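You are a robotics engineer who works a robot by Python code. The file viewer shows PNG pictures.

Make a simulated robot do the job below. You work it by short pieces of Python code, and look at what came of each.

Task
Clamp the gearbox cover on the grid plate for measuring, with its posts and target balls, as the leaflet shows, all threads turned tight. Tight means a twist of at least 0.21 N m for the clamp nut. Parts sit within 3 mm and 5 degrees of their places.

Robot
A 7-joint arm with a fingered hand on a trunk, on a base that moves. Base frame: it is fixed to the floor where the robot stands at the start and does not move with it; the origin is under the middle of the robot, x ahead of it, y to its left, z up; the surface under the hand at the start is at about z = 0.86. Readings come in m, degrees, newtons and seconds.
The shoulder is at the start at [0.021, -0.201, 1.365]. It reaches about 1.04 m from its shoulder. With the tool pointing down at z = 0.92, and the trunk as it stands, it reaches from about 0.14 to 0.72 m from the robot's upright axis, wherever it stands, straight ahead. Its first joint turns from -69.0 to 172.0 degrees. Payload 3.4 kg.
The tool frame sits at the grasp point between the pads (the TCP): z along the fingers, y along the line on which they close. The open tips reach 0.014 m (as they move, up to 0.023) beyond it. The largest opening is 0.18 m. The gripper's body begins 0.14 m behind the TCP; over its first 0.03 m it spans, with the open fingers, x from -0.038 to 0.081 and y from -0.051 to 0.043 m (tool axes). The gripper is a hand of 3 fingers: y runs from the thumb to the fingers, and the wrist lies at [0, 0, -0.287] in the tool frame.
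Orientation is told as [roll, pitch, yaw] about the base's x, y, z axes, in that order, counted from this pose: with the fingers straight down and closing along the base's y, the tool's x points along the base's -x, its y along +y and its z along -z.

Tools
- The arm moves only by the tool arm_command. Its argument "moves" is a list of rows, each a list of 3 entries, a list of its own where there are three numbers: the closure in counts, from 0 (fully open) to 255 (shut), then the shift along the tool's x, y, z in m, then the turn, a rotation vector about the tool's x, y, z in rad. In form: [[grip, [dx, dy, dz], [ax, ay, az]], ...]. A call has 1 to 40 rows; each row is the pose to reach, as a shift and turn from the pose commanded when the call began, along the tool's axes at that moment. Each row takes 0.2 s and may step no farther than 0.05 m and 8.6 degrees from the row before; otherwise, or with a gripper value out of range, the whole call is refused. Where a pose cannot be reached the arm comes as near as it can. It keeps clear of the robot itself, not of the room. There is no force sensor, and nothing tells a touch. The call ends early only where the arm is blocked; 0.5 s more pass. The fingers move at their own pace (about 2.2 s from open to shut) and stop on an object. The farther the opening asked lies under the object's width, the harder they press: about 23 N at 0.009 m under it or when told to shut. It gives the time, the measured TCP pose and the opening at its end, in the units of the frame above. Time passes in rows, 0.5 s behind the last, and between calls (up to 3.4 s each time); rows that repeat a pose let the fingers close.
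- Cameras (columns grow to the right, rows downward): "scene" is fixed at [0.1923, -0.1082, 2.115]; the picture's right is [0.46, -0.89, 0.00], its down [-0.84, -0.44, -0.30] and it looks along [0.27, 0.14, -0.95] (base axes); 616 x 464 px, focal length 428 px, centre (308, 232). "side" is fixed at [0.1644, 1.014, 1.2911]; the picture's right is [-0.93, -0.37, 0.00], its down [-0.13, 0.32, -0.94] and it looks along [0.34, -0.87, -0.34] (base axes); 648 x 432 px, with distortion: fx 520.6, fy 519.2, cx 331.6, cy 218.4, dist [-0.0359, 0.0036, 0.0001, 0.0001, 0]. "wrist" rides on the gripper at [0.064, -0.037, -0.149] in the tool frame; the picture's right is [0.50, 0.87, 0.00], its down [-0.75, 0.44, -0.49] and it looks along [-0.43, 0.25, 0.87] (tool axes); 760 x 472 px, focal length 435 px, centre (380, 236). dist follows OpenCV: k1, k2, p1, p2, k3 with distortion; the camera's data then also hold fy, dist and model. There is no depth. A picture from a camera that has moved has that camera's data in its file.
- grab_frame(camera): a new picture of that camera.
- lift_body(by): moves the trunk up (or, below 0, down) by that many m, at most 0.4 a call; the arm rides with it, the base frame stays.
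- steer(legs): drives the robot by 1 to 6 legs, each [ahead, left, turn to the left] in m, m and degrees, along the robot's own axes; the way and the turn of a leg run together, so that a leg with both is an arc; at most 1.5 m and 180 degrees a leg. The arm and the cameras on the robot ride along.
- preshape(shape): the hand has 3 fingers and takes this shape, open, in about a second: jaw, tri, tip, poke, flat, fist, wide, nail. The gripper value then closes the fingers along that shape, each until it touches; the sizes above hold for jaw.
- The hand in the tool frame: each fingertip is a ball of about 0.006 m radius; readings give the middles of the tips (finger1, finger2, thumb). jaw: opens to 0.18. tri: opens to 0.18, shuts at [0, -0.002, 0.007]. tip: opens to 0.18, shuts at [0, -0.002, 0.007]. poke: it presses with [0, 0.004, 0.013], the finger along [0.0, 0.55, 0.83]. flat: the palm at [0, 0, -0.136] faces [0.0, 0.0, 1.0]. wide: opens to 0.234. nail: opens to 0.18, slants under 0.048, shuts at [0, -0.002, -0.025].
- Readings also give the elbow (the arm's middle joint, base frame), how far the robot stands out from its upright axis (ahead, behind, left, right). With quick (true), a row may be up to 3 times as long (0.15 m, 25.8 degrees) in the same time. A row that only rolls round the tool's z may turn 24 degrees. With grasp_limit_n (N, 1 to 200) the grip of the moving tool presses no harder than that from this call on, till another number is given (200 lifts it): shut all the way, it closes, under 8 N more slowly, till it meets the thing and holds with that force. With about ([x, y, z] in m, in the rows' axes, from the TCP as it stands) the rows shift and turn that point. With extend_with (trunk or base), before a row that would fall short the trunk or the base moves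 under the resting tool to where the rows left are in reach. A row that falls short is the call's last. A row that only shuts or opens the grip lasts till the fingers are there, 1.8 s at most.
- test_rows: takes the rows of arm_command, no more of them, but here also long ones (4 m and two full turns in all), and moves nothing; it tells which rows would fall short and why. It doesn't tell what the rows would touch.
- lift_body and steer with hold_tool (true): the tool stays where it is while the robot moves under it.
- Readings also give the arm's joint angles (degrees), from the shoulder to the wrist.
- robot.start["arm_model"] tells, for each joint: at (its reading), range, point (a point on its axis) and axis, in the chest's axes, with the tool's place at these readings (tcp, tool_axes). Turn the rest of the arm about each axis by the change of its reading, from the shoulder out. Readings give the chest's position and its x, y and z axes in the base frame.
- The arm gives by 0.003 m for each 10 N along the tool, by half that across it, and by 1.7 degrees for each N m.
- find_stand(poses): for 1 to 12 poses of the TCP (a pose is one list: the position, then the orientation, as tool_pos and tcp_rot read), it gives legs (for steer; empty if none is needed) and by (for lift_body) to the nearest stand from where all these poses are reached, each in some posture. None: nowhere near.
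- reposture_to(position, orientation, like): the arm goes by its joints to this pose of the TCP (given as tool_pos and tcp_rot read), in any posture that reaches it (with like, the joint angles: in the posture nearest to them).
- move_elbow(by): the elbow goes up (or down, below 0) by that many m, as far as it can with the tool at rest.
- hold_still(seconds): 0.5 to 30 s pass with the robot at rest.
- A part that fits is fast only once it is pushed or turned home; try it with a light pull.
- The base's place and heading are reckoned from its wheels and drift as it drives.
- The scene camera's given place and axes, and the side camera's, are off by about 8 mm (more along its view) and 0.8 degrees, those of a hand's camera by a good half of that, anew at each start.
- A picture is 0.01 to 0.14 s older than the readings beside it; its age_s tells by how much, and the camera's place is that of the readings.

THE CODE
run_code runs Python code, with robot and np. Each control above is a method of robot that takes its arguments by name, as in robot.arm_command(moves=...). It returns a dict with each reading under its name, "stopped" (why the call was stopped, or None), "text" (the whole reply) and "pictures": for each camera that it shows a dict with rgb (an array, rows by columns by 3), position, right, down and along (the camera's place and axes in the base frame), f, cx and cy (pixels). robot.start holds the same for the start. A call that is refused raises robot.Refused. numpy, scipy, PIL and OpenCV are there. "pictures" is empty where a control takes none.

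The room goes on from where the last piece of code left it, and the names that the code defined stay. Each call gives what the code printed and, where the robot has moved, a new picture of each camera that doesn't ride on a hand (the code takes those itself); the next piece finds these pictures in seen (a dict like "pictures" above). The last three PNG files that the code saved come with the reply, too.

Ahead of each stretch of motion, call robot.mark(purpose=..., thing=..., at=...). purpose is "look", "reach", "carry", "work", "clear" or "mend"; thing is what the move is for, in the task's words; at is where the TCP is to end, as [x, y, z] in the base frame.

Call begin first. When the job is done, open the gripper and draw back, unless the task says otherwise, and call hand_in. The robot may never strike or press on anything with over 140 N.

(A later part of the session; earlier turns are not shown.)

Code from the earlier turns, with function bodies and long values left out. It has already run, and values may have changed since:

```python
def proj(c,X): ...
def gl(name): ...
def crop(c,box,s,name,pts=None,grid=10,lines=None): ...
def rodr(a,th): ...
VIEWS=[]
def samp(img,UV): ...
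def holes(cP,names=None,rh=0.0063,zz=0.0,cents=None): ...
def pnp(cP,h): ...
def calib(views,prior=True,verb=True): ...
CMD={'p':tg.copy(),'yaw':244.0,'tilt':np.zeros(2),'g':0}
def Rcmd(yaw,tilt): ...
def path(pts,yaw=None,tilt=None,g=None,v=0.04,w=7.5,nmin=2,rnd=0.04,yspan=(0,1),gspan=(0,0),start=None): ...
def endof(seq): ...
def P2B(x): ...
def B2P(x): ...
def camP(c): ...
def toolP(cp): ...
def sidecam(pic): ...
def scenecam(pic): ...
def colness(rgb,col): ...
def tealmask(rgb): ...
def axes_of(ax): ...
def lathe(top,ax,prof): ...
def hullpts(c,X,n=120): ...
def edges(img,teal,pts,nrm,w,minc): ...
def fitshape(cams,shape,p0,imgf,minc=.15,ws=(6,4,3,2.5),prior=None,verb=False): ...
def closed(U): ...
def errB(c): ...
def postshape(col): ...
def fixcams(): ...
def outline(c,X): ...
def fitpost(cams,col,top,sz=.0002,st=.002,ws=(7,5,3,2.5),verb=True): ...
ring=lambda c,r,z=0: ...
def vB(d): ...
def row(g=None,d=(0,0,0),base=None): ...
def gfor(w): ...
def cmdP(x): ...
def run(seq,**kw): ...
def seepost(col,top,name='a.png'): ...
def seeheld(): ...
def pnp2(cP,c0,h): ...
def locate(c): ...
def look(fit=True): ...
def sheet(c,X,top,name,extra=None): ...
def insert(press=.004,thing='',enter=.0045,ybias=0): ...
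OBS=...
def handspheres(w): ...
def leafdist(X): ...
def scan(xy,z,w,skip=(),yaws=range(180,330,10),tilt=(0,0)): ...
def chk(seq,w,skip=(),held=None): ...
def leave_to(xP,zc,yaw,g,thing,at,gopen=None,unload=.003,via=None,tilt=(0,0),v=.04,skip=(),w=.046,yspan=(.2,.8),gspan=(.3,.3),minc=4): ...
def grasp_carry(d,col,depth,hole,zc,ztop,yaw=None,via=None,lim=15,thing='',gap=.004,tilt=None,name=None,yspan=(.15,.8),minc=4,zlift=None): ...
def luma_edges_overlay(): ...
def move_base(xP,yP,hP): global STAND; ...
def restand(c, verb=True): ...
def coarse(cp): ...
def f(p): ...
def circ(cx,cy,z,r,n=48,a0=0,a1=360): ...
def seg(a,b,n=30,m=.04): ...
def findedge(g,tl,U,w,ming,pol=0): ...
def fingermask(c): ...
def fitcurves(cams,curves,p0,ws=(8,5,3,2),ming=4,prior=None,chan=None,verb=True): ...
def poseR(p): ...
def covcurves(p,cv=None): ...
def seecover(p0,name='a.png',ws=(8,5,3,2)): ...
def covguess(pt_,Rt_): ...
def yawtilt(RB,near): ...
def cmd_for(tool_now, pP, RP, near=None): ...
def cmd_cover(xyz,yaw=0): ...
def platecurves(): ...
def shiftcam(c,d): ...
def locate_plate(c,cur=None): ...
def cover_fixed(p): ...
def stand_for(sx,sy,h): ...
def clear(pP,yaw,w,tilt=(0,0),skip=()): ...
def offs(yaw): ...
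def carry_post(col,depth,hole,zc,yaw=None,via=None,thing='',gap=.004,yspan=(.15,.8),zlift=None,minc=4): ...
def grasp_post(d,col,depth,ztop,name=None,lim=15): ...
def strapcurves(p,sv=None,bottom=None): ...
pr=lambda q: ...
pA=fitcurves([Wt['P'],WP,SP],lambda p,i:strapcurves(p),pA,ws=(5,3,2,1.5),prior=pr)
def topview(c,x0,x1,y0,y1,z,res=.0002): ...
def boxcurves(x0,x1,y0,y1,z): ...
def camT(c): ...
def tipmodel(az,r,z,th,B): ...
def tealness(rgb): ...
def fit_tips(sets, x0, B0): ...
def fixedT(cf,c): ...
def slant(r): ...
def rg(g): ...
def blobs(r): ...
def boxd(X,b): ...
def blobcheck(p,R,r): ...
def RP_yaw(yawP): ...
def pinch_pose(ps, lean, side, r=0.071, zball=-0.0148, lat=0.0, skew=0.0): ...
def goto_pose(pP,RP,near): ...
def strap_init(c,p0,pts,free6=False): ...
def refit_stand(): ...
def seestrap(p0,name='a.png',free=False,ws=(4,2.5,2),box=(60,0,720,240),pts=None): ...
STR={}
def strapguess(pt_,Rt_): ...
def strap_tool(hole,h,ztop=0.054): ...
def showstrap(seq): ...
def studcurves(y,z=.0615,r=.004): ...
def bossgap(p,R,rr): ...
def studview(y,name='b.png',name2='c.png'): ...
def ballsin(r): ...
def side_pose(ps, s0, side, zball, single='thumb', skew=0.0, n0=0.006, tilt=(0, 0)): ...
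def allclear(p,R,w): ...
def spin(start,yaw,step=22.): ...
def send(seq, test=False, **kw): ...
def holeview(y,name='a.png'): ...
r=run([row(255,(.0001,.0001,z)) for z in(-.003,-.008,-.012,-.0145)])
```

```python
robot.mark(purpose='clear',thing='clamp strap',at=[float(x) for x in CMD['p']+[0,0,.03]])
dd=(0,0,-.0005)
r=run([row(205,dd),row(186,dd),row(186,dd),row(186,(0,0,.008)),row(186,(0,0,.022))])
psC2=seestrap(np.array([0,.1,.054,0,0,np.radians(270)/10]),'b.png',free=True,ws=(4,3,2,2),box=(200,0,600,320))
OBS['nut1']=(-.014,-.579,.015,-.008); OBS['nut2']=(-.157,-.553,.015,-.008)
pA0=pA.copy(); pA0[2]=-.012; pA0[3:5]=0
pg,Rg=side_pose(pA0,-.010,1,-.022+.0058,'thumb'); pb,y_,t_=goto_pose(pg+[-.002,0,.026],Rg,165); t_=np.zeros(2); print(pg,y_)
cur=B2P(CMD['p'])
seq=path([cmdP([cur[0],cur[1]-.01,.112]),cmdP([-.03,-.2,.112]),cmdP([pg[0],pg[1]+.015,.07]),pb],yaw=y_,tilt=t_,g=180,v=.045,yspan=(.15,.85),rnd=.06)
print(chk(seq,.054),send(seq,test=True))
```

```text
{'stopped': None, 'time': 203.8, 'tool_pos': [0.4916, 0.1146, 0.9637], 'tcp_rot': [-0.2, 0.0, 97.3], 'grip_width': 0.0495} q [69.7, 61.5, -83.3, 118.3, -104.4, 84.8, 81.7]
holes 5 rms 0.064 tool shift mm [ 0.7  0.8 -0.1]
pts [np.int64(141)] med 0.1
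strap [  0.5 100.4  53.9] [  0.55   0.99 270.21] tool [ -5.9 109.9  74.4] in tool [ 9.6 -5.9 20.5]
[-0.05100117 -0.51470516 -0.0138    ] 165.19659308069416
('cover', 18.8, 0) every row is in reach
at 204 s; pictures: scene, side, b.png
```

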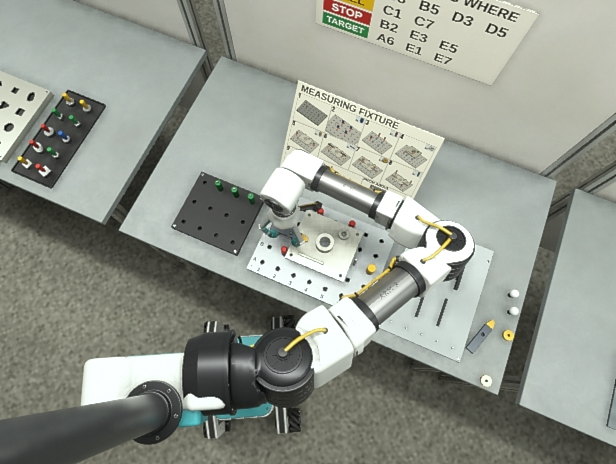

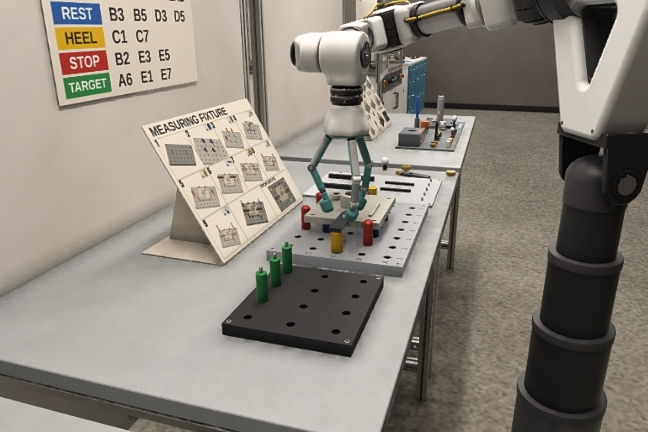

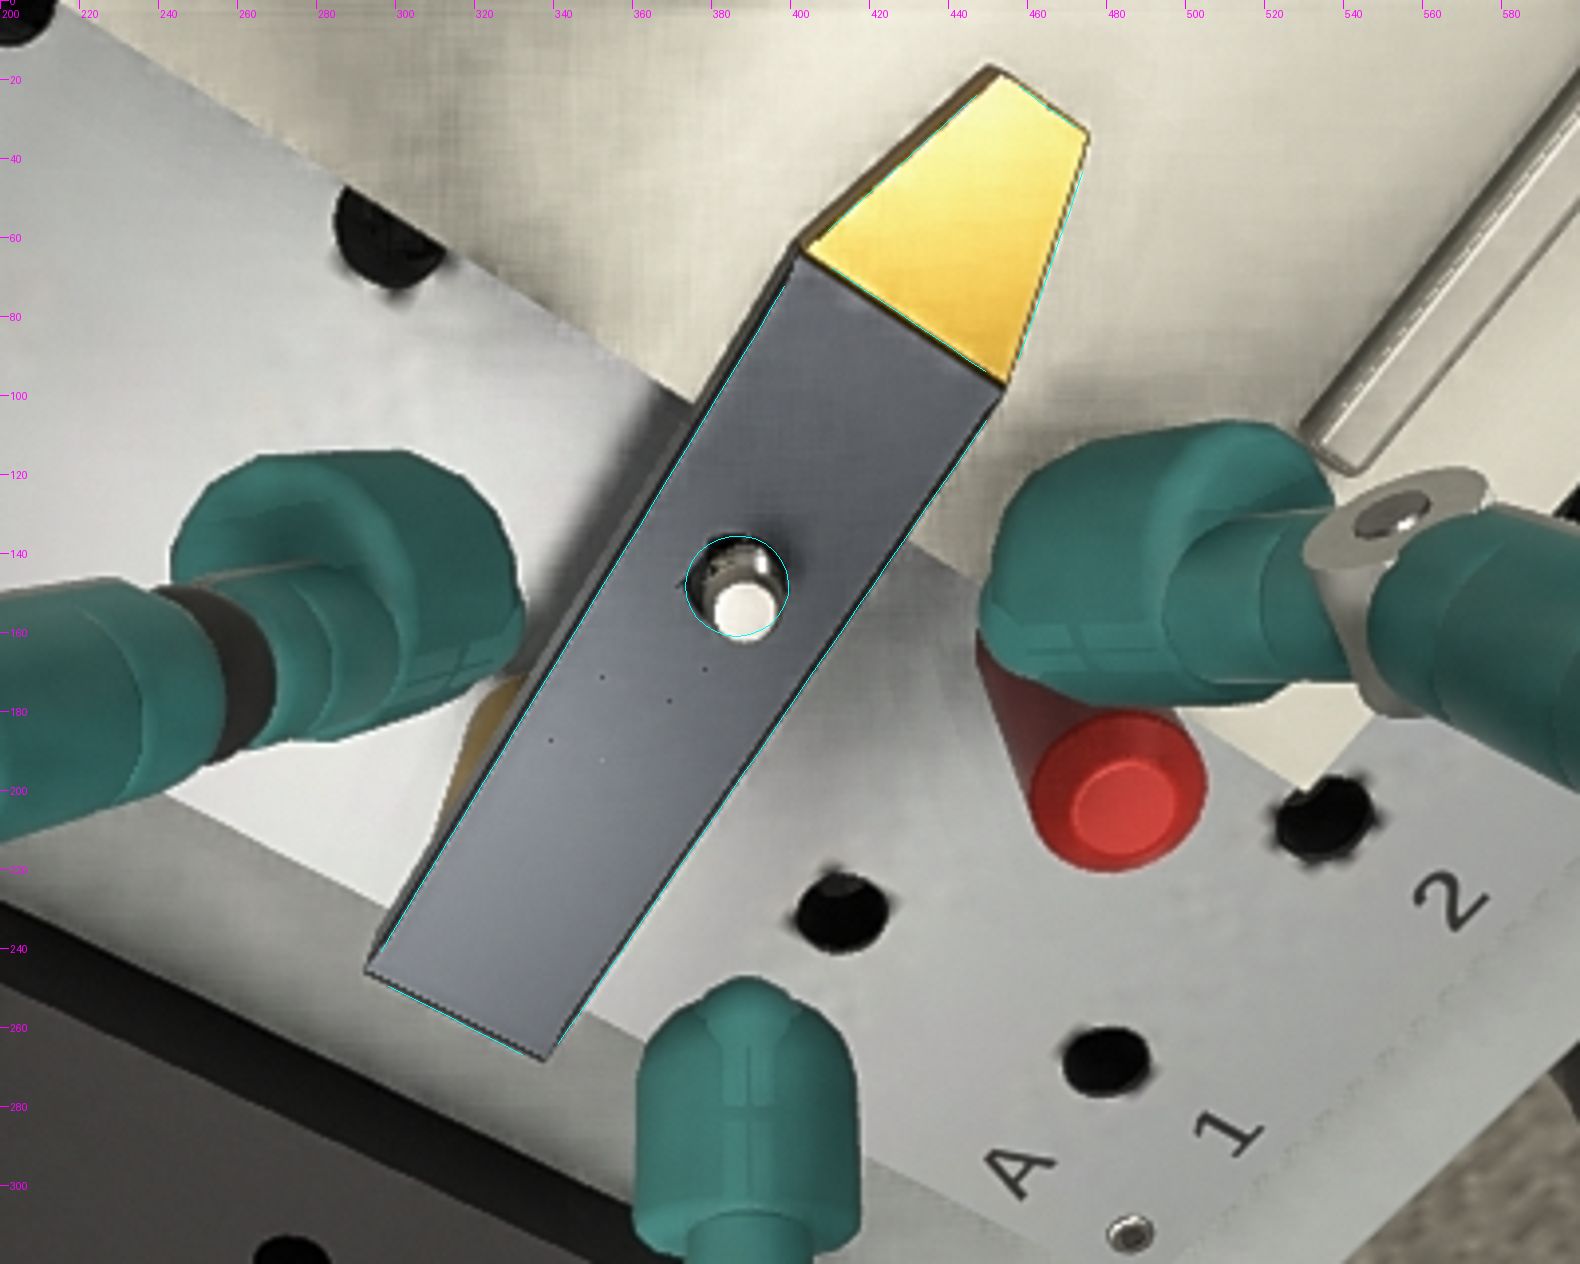

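```python
robot.mark(purpose='reach',thing='clamp strap',at=[float(x) for x in cmdP(pg)])
r=run(seq)
c=look(); crop(c['P'],(0,0,760,472),2,'a.png',grid=40,lines=[proj(c['P'],X) for X in strapcurves(pA0)+[circ(-.014,-.579,-.0085,.015,30),circ(-.157,-.553,-.0085,.015,30)]]); print(toolP(c['P'])[0]-pg)
```

```text
{'stopped': None, 'time': 209.5, 'tool_pos': [0.5033, -0.5123, 0.9007], 'tcp_rot': [-0.3, 0.2, 165.2], 'grip_width': 0.0535} q [79.7, 123.0, -116.0, 79.9, -76.5, 56.7, -91.6]
no holes
[0.0011969  0.00074783 0.02599126]
at 210 s; pictures: scene, side, a.png
```

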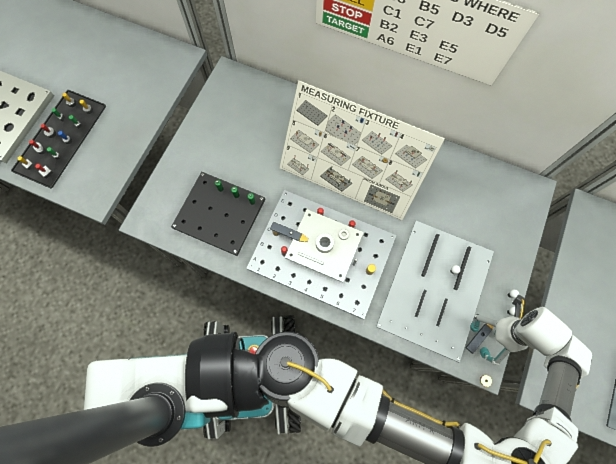

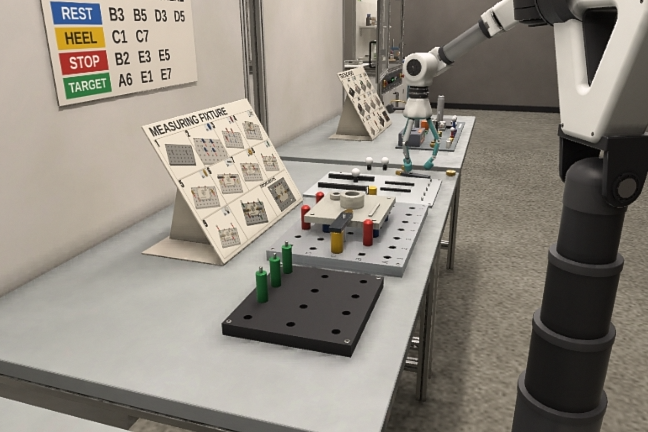

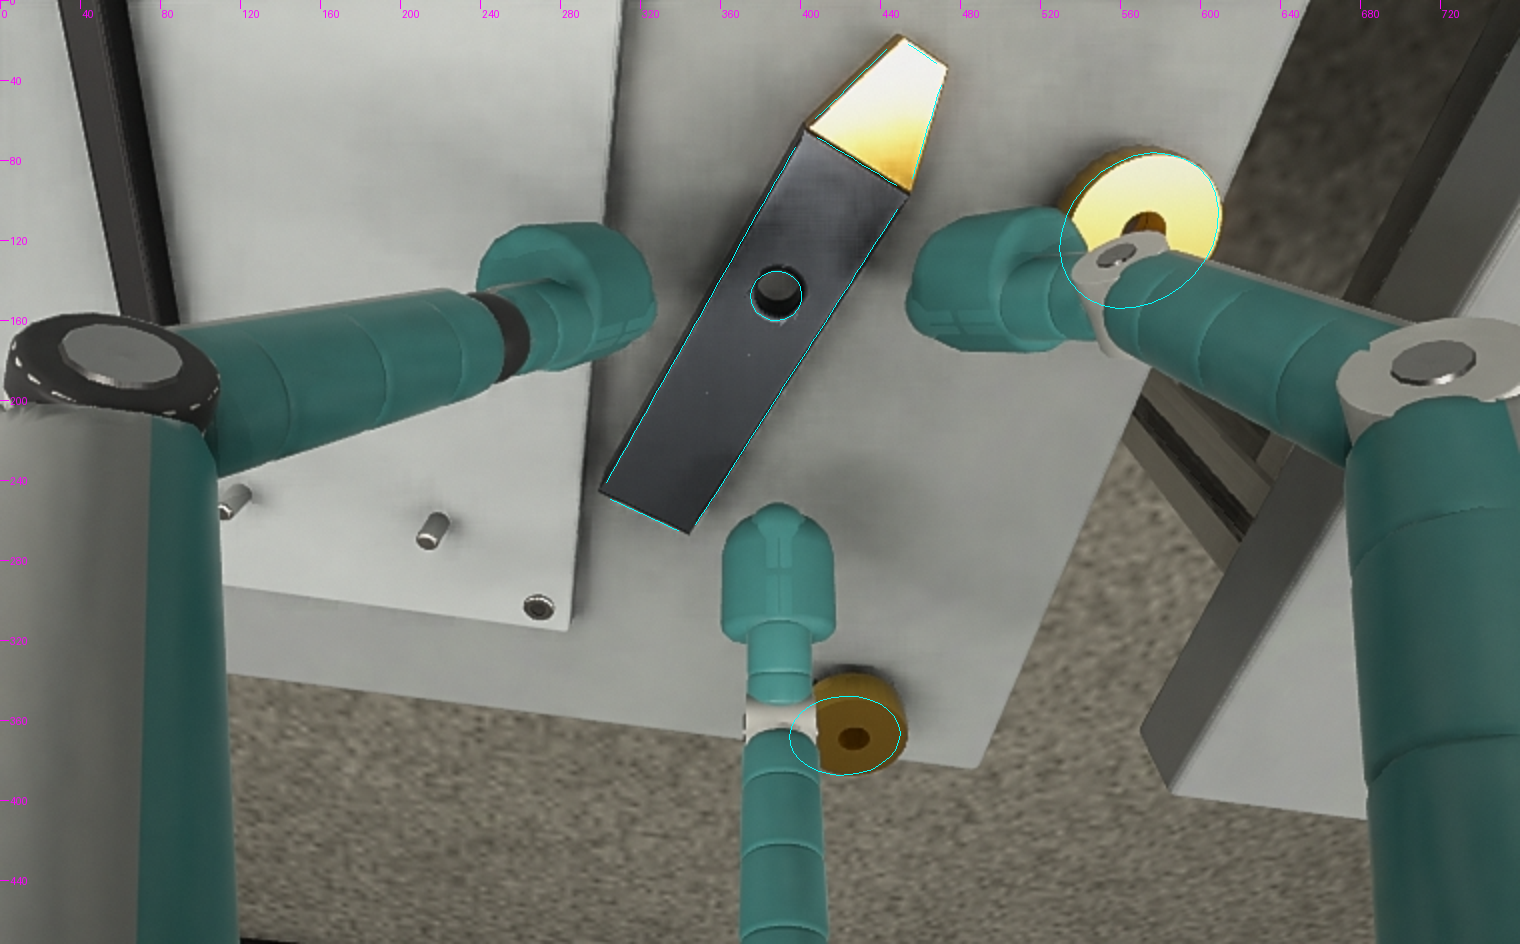

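```python
VNUT=c
p0=pA0.copy(); p0[0]+=.001
ps=seestrap(p0,None,free=True,ws=(4,3,2,2)); pt_,Rt_=STR['tool']
pS=ps.copy(); pS[3:5]=0
pg,Rg=side_pose(pS,-.010,1,pS[2]-.004,'thumb'); pb,y_,t_=cmd_for((pt_,Rt_),pg,Rg); print(pg,pg-pt_,y_,t_); t_=np.zeros(2)
r=run(path([pb+[0,0,.01],pb],yaw=y_,tilt=t_,v=.01,nmin=4)); print(r['fingertips'],np.array(r['tool_pos'])-CMD['p'])
ps=seestrap(pS,'a.png',free=True,ws=(5,3,2,2),box=(200,0,600,320)); print(ballsin(r))
```

```text
no holes
pts [np.int64(143)] med 0.15
strap [ -39.3 -512.9  -11.9] [ -2.89   1.31 -20.33] tool [ -49.8 -514.    12.2] in tool [ 9.4 -4.5 24.2]
[-0.05072542 -0.51504463 -0.01349421] [-0.00092116 -0.0010873  -0.02568547] 164.62401564799603 [-0.17230145  0.33033802]
{'stopped': None, 'time': 210.8, 'tool_pos': [0.5046, -0.5126, 0.8751], 'tcp_rot': [-0.2, 0.3, 164.8], 'grip_width': 0.0539} q [82.7, 121.5, -120.9, 77.8, -76.2, 54.2, -91.9]
[[0.0284, 0.0167, 0.0066], [-0.0278, 0.0156, 0.0074], [0.0003, -0.0326, 0.0066]] [0.00597789 0.0001594  0.00054286]
no holes
pts [np.int64(140)] med 0.22
strap [ -40.6 -511.9  -11.9] [ -2.13   1.07 -20.26] tool [ -50.9 -514.2  -13.7] in tool [ 8.9 -5.7 -1.7]
[array([ 19.6, -22.2,  -4.3]), array([-36.6, -21.1,  -5.6]), array([-8.6, 27. , -2.3])]
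at 211 s; pictures: scene, side, a.png
```

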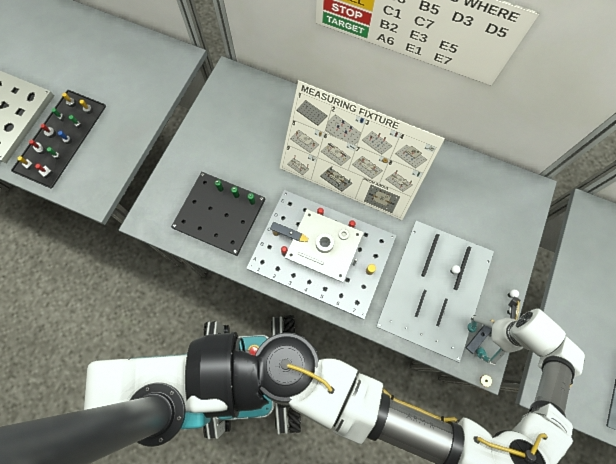

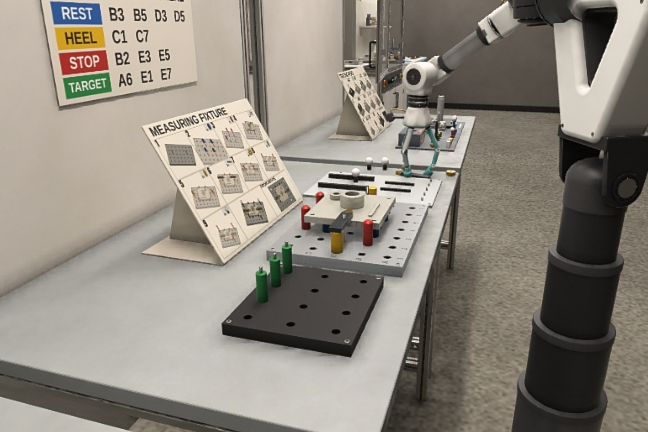

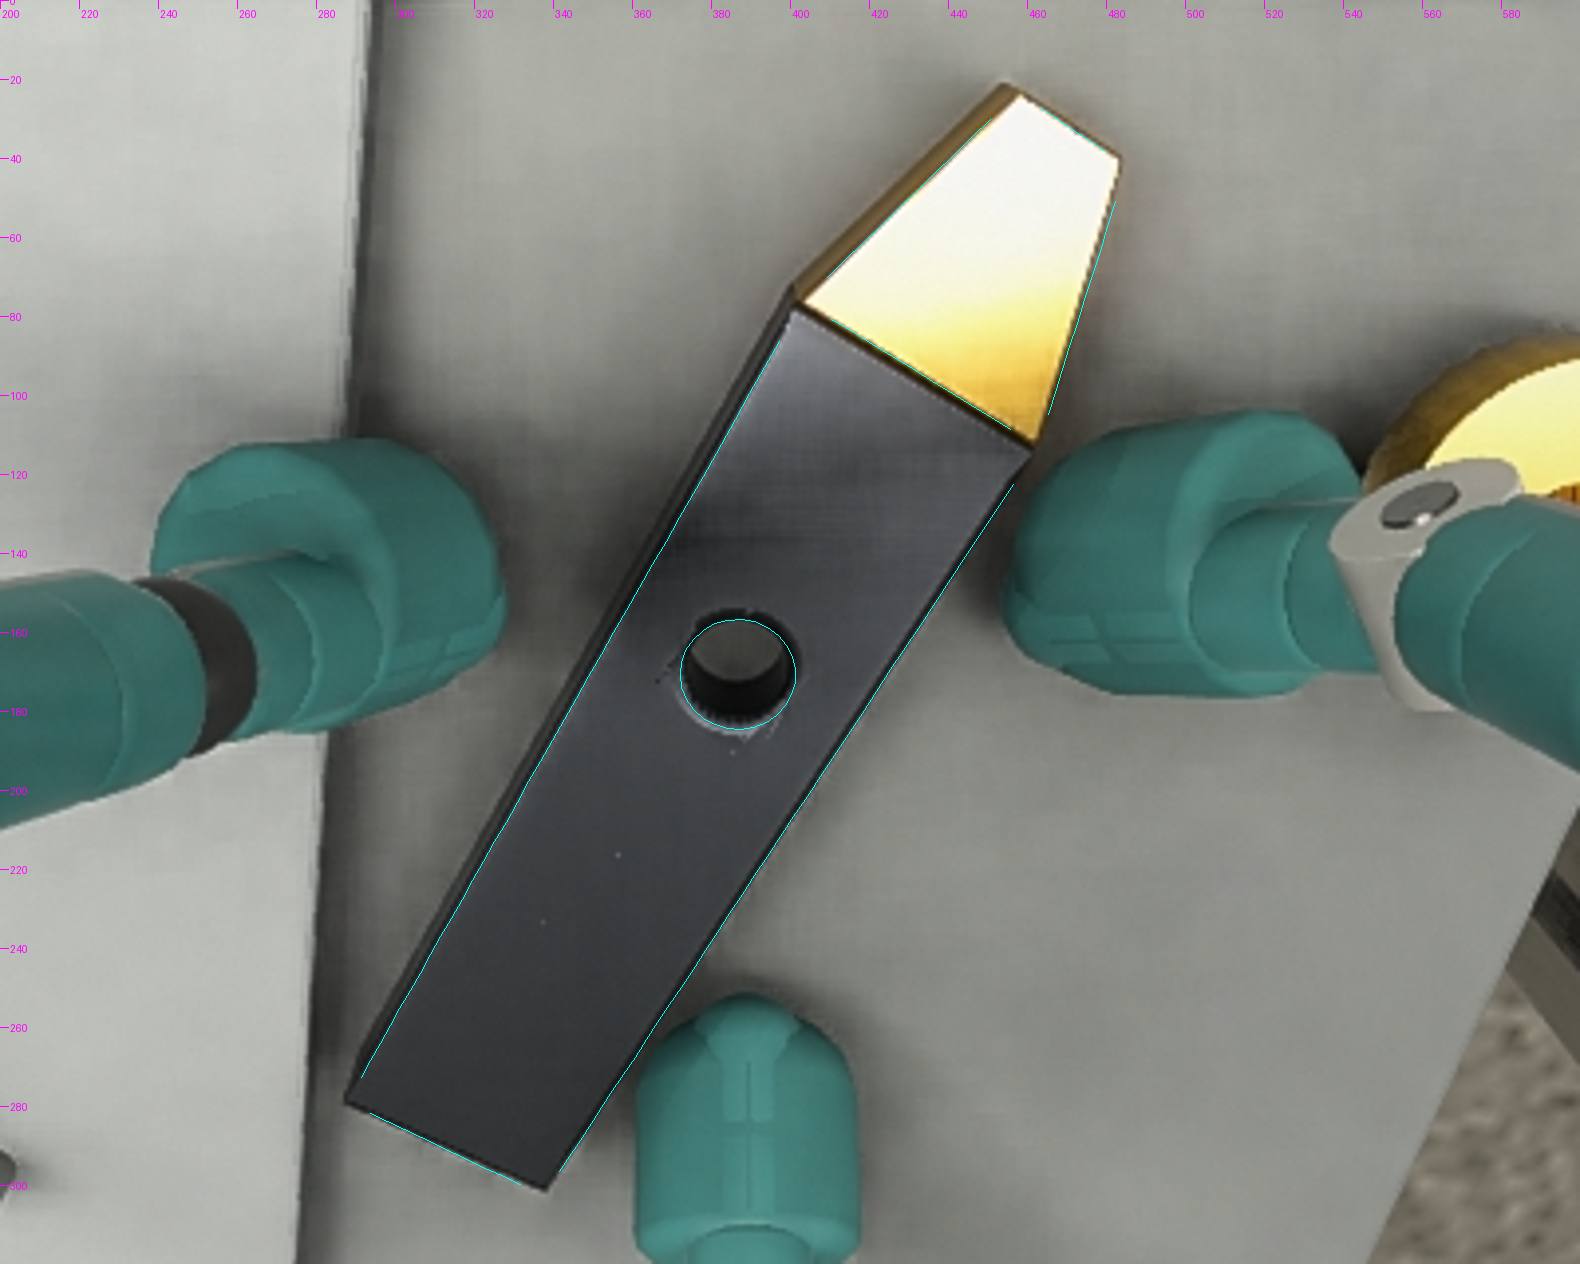

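```python
dd=(0,0,-.0006)
r=run([row(180,dd),row(255,dd),row(255,dd),row(255,dd)],grasp_limit_n=6); print(r['fingertips'],np.array(r['tool_pos'])-CMD['p'])
robot.mark(purpose='carry',thing='clamp strap',at=[float(x) for x in cmdP([.005,-.11,.052])])
r=run([row(255,(0,0,.003)),row(255,(0,0,.010)),row(255,(0,0,.019)),row(255,(0,0,.027))]); print(r['fingertips'])
ps=seestrap(strapguess,'a.png',free=True,ws=(7,5,3,2,2),box=(200,0,600,320)); print(ballsin(r))
```

```text
{'stopped': None, 'time': 212.9, 'tool_pos': [0.5046, -0.5114, 0.8733], 'tcp_rot': [-0.4, 0.3, 164.7], 'grip_width': 0.0284} q [82.8, 121.4, -121.0, 77.8, -76.1, 54.3, -91.9]
[[0.0137, 0.0099, 0.0059], [-0.0136, 0.0105, 0.0056], [-0.0003, -0.0218, 0.0073]] [ 0.00597789  0.0013594  -0.00065714]
{'stopped': None, 'time': 214.2, 'tool_pos': [0.5036, -0.5114, 0.9001], 'tcp_rot': [-0.3, 0.4, 164.9], 'grip_width': 0.0291} q [79.7, 123.0, -115.9, 80.0, -76.5, 56.7, -91.1]
[[0.0138, 0.0091, 0.0057], [-0.014, 0.01, 0.0058], [0.0001, -0.0225, 0.0068]]
no holes
pts [np.int64(115)] med 0.35
strap [ -39.3 -509.7   13.7] [  0.67   0.67 -20.14] tool [ -50.3 -512.5   12.3] in tool [ 9.4 -6.4 -1.3]
[array([  4.5, -15.5,  -2.1]), array([-23.3, -16.4,  -2.8]), array([-9.2, 16.1, -3.5])]
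at 214 s; pictures: scene, side, a.png
```

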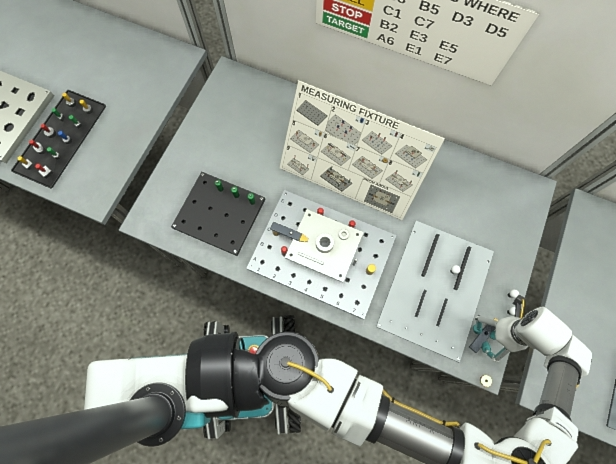

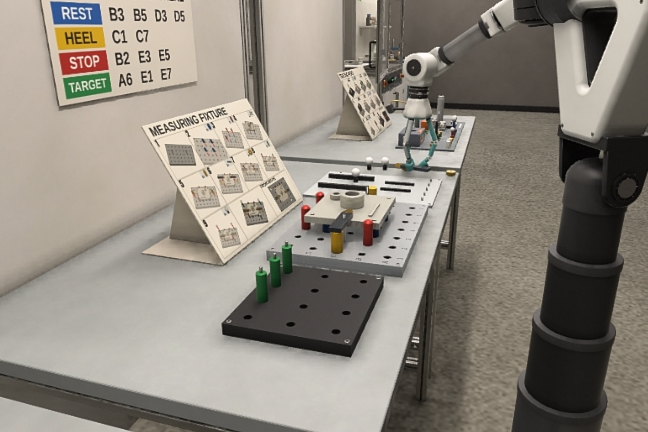

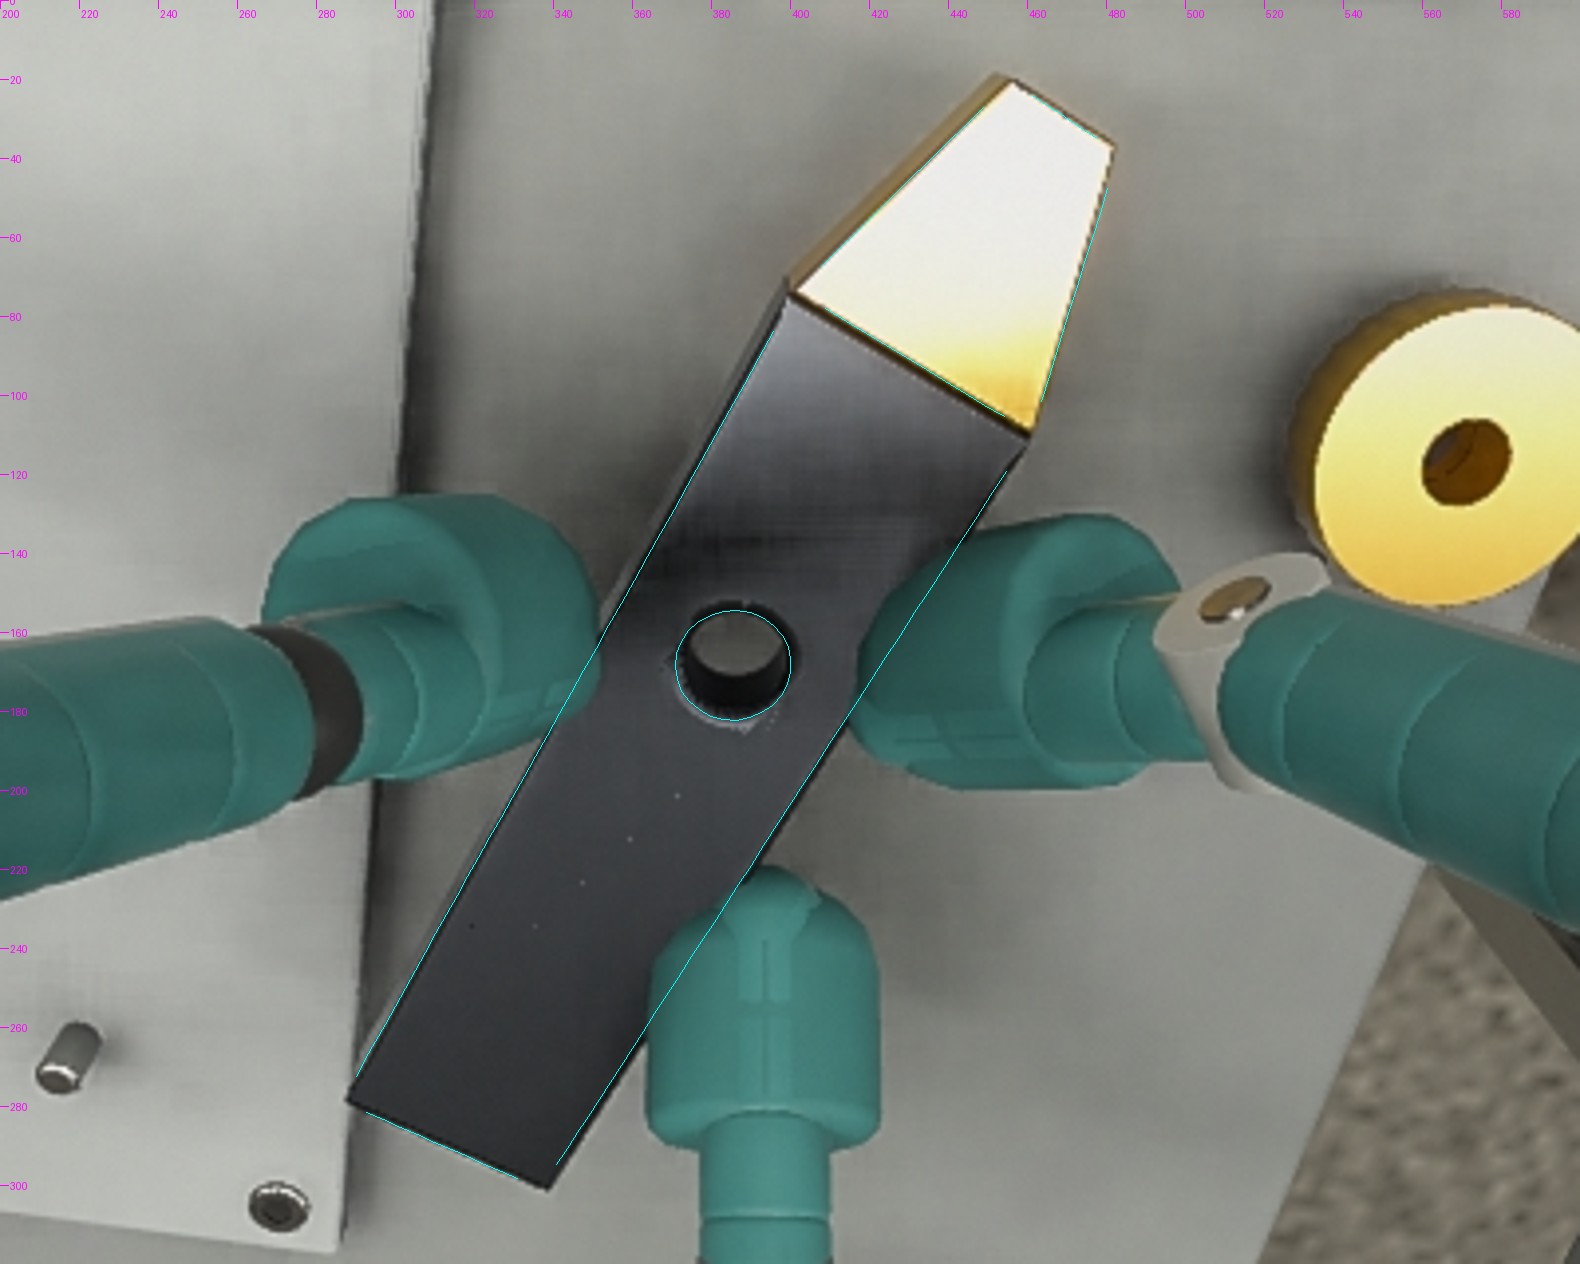

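```python
VNUT2=VIEWS[-1]
STR['R']=STR['tool'][1].T@rodr([0,0,1],ps[5]*10)
p_,R_=strap_tool(gl('C6'),90.3,0.079); pb,y_,t_=goto_pose(p_+[-.001,0,0],R_,270); print(p_,y_,t_); t_=np.zeros(2)
cur=B2P(CMD['p'])
seq=path([cmdP([cur[0]+.003,cur[1]+.02,.07]),pb+vB([-.002,-.06,.016]),pb+[0,0,.011],pb],yaw=y_,tilt=t_,v=.035,yspan=(.08,.85),rnd=.04)
showstrap(seq); r=run(seq); print(r['fingertips'])
ps=seestrap(strapguess,'b.png',free=True,ws=(4,3,2,2),box=(100,0,660,400)); print(ballsin(r)); holeview(-.1)
```

```text
[ 0.00646172 -0.10932334  0.07758691] 275.2772971016421 [0.26163239 0.36281629]
[ -46. -511.   16.] [   3. -529.    6.] [-104. -489.    7.] 165
[ -46. -508.   23.] [   3. -526.   12.] [-104. -487.   13.] 165
[ -46. -504.   33.] [   4. -521.   23.] [-104. -484.   24.] 166
[ -46. -497.   48.] [   5. -509.   38.] [-106. -482.   38.] 171
[ -45. -482.   63.] [   7. -488.   53.] [-106. -474.   53.] 178
[ -42. -458.   73.] [  10. -458.   62.] [-104. -459.   63.] 185
[ -38. -431.   75.] [  13. -424.   65.] [-100. -440.   66.] 193
[ -35. -405.   77.] [  15. -391.   67.] [ -95. -421.   67.] 200
[ -32. -378.   79.] [  16. -358.   69.] [ -89. -402.   69.] 207
[ -28. -352.   81.] [  17. -326.   71.] [ -82. -383.   71.] 215
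[ -25. -326.   83.] [  16. -294.   72.] [ -75. -363.   73.] 222
[ -22. -300.   85.] [  15. -263.   74.] [ -66. -343.   75.] 230
[ -19. -274.   86.] [  13. -233.   76.] [ -57. -323.   77.] 237
[ -16. -248.   88.] [  11. -203.   78.] [ -48. -301.   79.] 244
[ -13. -223.   90.] [   8. -175.   80.] [ -38. -279.   80.] 252
[ -10. -197.   92.] [   5. -147.   82.] [ -27. -257.   82.] 259
[  -7. -172.   93.] [   1. -121.   83.] [ -16. -233.   84.] 266
[  -5. -148.   93.] [ -3. -96.  83.] [  -9. -210.   84.] 272
[  -5. -128.   92.] [ -4. -76.  82.] [  -5. -190.   83.] 275
[  -4. -112.   90.] [ -4. -60.  80.] [  -4. -174.   81.] 275
[  -4. -101.   87.] [ -4. -49.  77.] [  -3. -163.   77.] 275
[ -4. -99.  81.] [ -4. -47.  71.] [  -3. -161.   72.] 275
[ -4. -99.  79.] [ -4. -47.  69.] [  -3. -161.   69.] 275
{'stopped': None, 'time': 219.9, 'tool_pos': [0.5234, -0.104, 0.9666], 'tcp_rot': [0.2, 0.1, -84.7], 'grip_width': 0.0291} q [70.6, 97.1, -89.0, 121.6, -98.3, 72.9, -127.4]
[[0.014, 0.0085, 0.0075], [-0.014, 0.01, 0.0058], [0.0001, -0.0225, 0.0068]]
holes 2 rms 0.004 tool shift mm [ 0.  -0.5  0.5]
pts [np.int64(110)] med 0.12
strap [ 1.00e-01 -1.01e+02  7.91e+01] [-0.89 -1.11 90.91] tool [   6.4 -110.4   77.5] in tool [ 9.5 -6.2 -1.6]
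[array([  4.5, -14.7,  -4.4]), array([-23.6, -15.9,  -3.3]), array([-9.1, 16.4, -3.5])]
bottom of the hole [   0.3 -101.1   69.1]
at 220 s; pictures: scene, side, b.png, a.png
```

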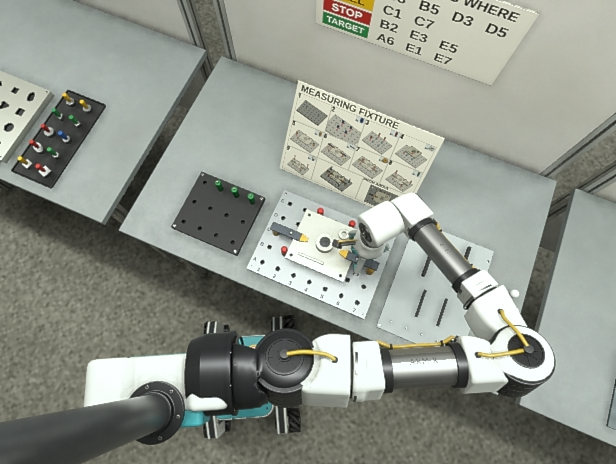

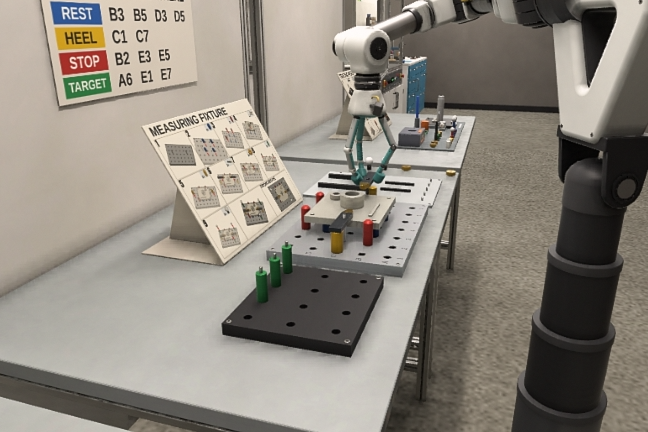

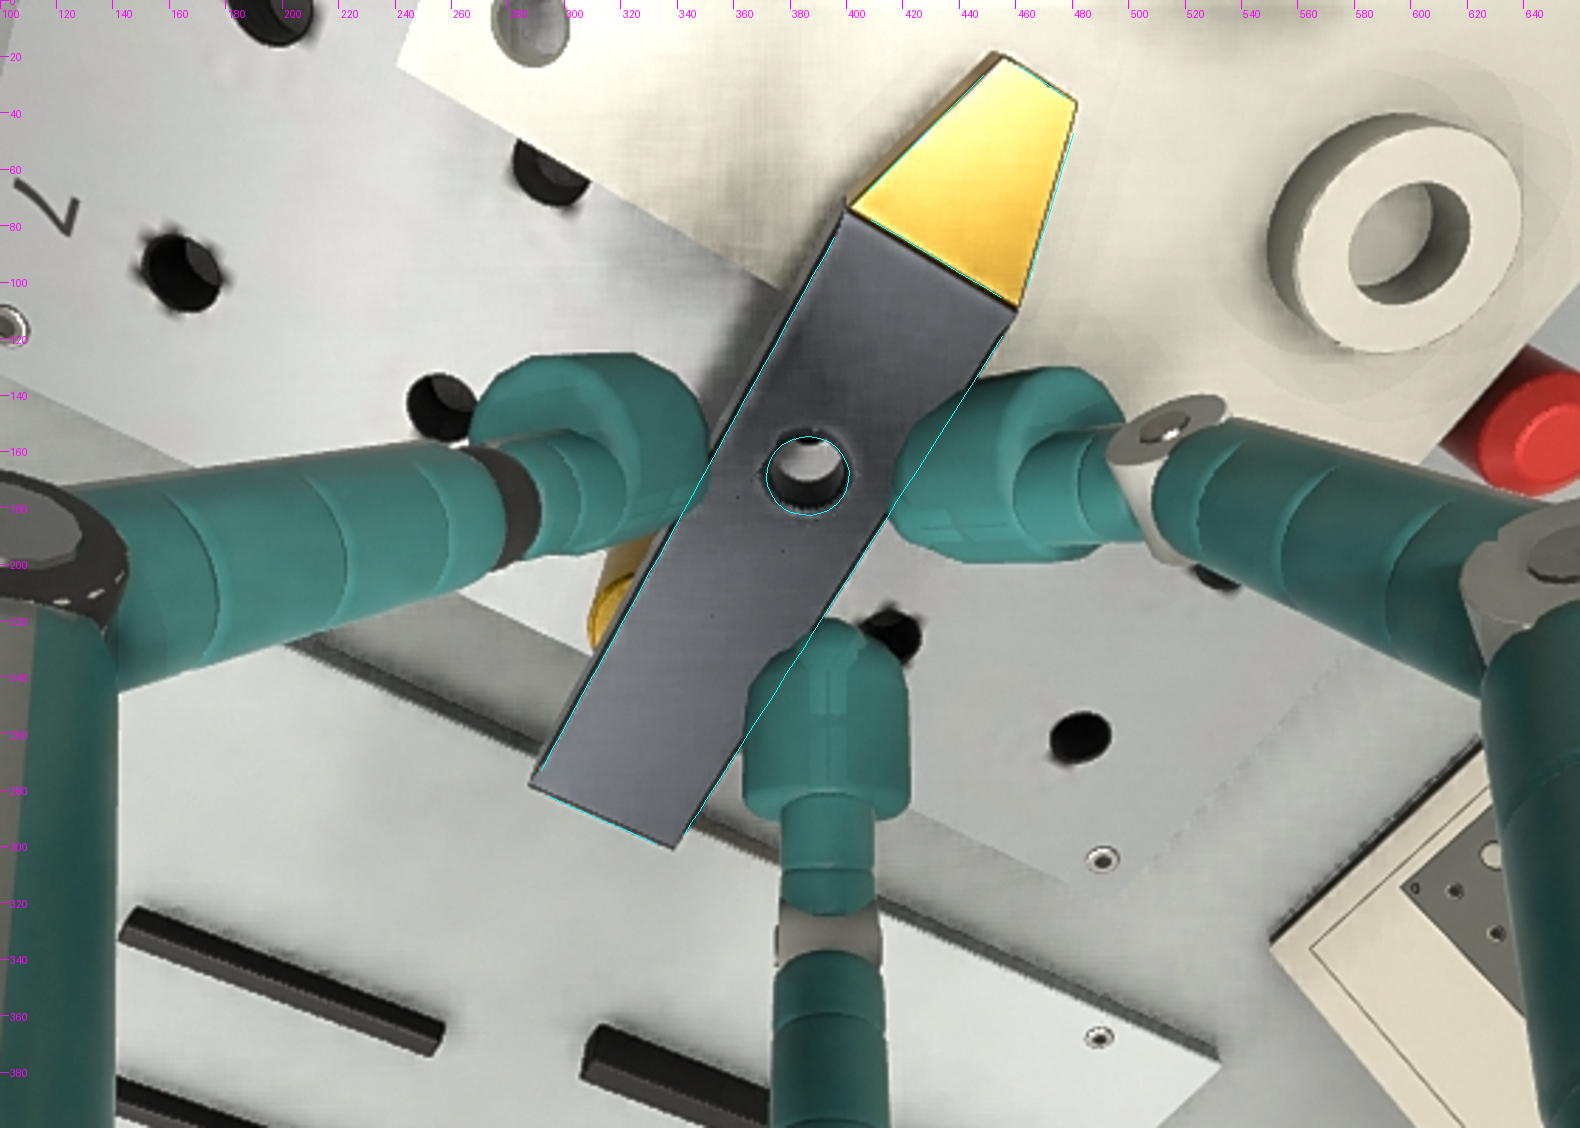

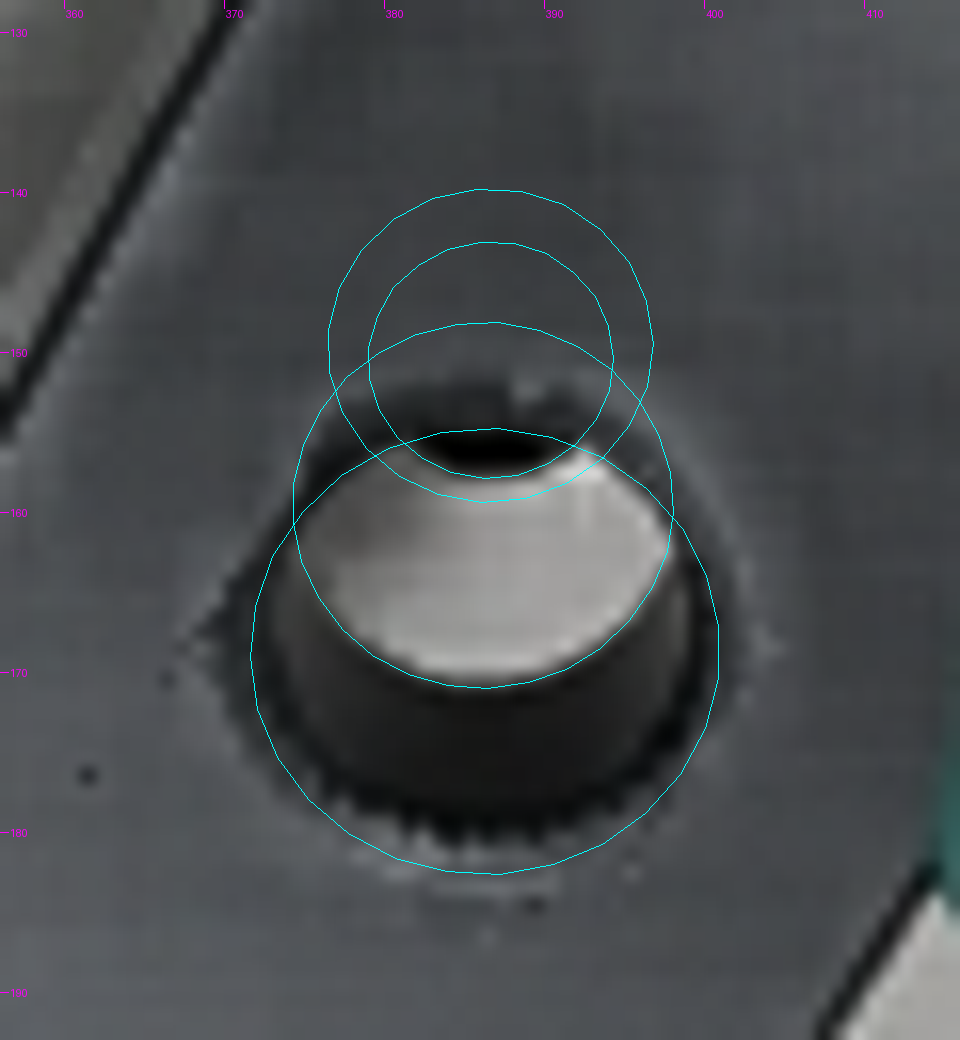

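```python
r=run([row(255,(-.0001,.0004,-.0025)),row(255,(-.0001,.0005,-.0055))]); print(r['fingertips'])
ps=seestrap(strapguess,None,free=True,ws=(3,2,2)); holeview(-.1)
```

```text
{'stopped': None, 'time': 220.7, 'tool_pos': [0.5271, -0.1023, 0.9617], 'tcp_rot': [0.2, 0.2, -84.6], 'grip_width': 0.0291} q [70.2, 96.6, -89.3, 121.2, -98.7, 72.4, -127.1]
[[0.014, 0.0085, 0.0075], [-0.014, 0.01, 0.0058], [0.0001, -0.0225, 0.0068]]
holes 2 rms 0.005 tool shift mm [-0.3  0.1 -1.2]
pts [np.int64(113)] med 0.12
strap [  0.9 -99.6  74.2] [-1.24 -1.5  90.9 ] tool [   7.1 -109.    72.9] in tool [ 9.4 -6.2 -1.3]
bottom of the hole [  1.2 -99.8  64.2]
at 221 s; pictures: scene, side, a.png
```

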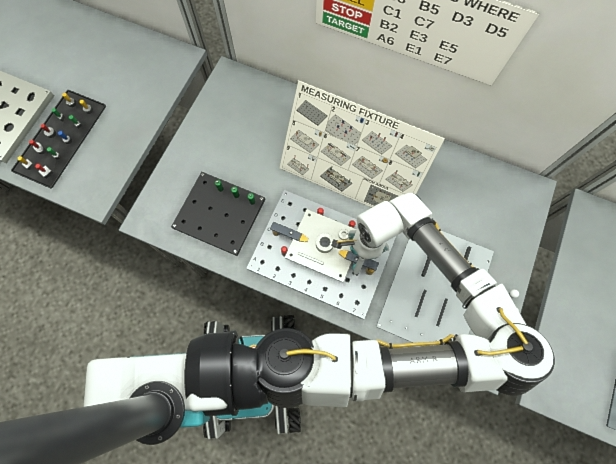

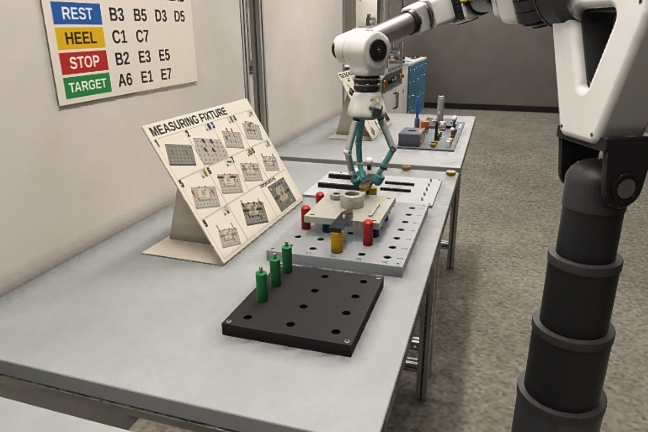

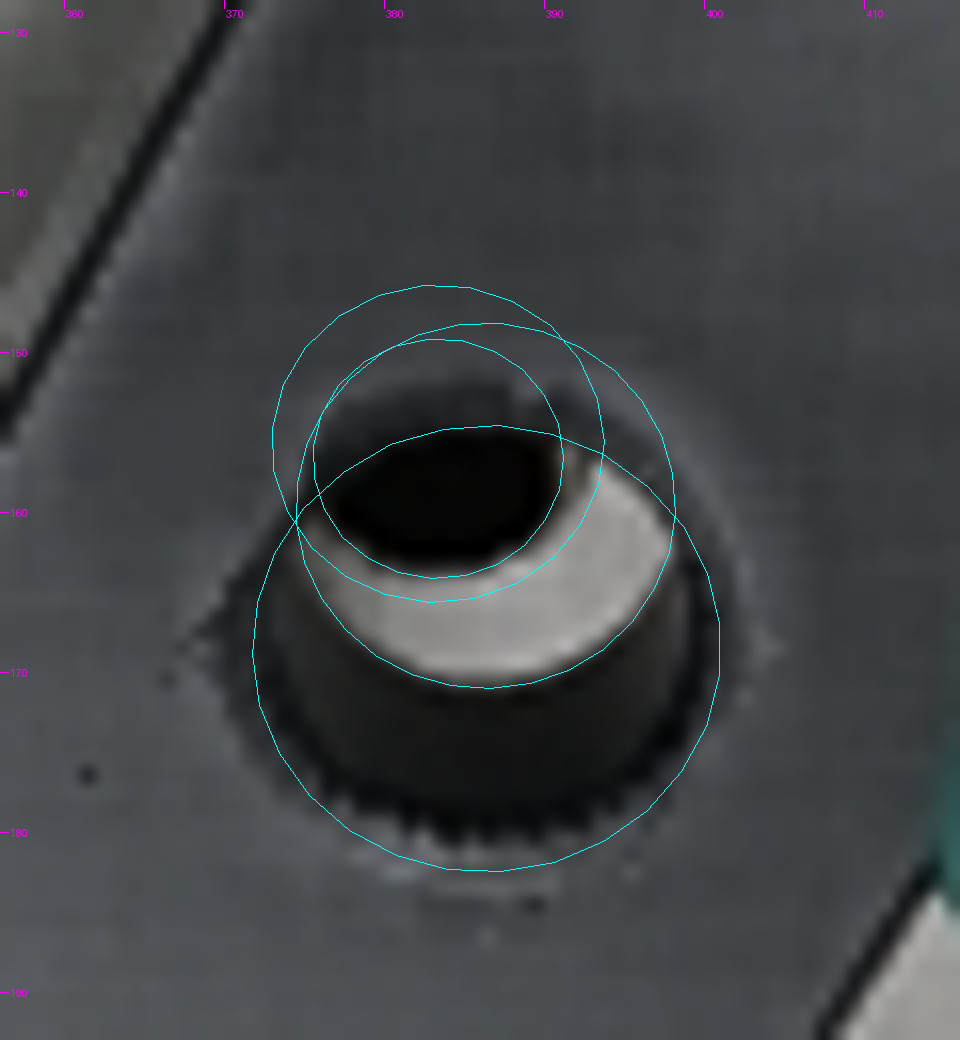

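```python
r=run([row(255,(-.0007,-.0001,-.001)),row(255,(-.0008,-.0001,-.0035)),row(255,(-.0008,-.0001,-.0058))]); print(r['fingertips'])
ps=seestrap(strapguess,None,free=True,ws=(4,3,2,2)); print(ballsin(r)); holeview(-.1)
```

```text
{'stopped': None, 'time': 221.7, 'tool_pos': [0.5256, -0.1027, 0.9552], 'tcp_rot': [0.2, 0.1, -84.7], 'grip_width': 0.0291} q [69.7, 96.4, -89.8, 121.2, -99.2, 71.5, -126.9]
[[0.014, 0.0085, 0.0075], [-0.014, 0.01, 0.0058], [0.0001, -0.0225, 0.0068]]
holes 2 rms 0.004 tool shift mm [-0.5 -2.1 -1.3]
pts [np.int64(111)] med 0.11
strap [ -0.6 -99.9  68.3] [-1.36 -1.34 90.77] tool [   5.7 -109.3   66.9] in tool [ 9.4 -6.2 -1.4]
[array([  4.6, -14.6,  -4.3]), array([-23.4, -15.9,  -3.4]), array([-9.1, 16.5, -3.3])]
bottom of the hole [  -0.3 -100.2   58.3]
at 222 s; pictures: scene, side, a.png
```

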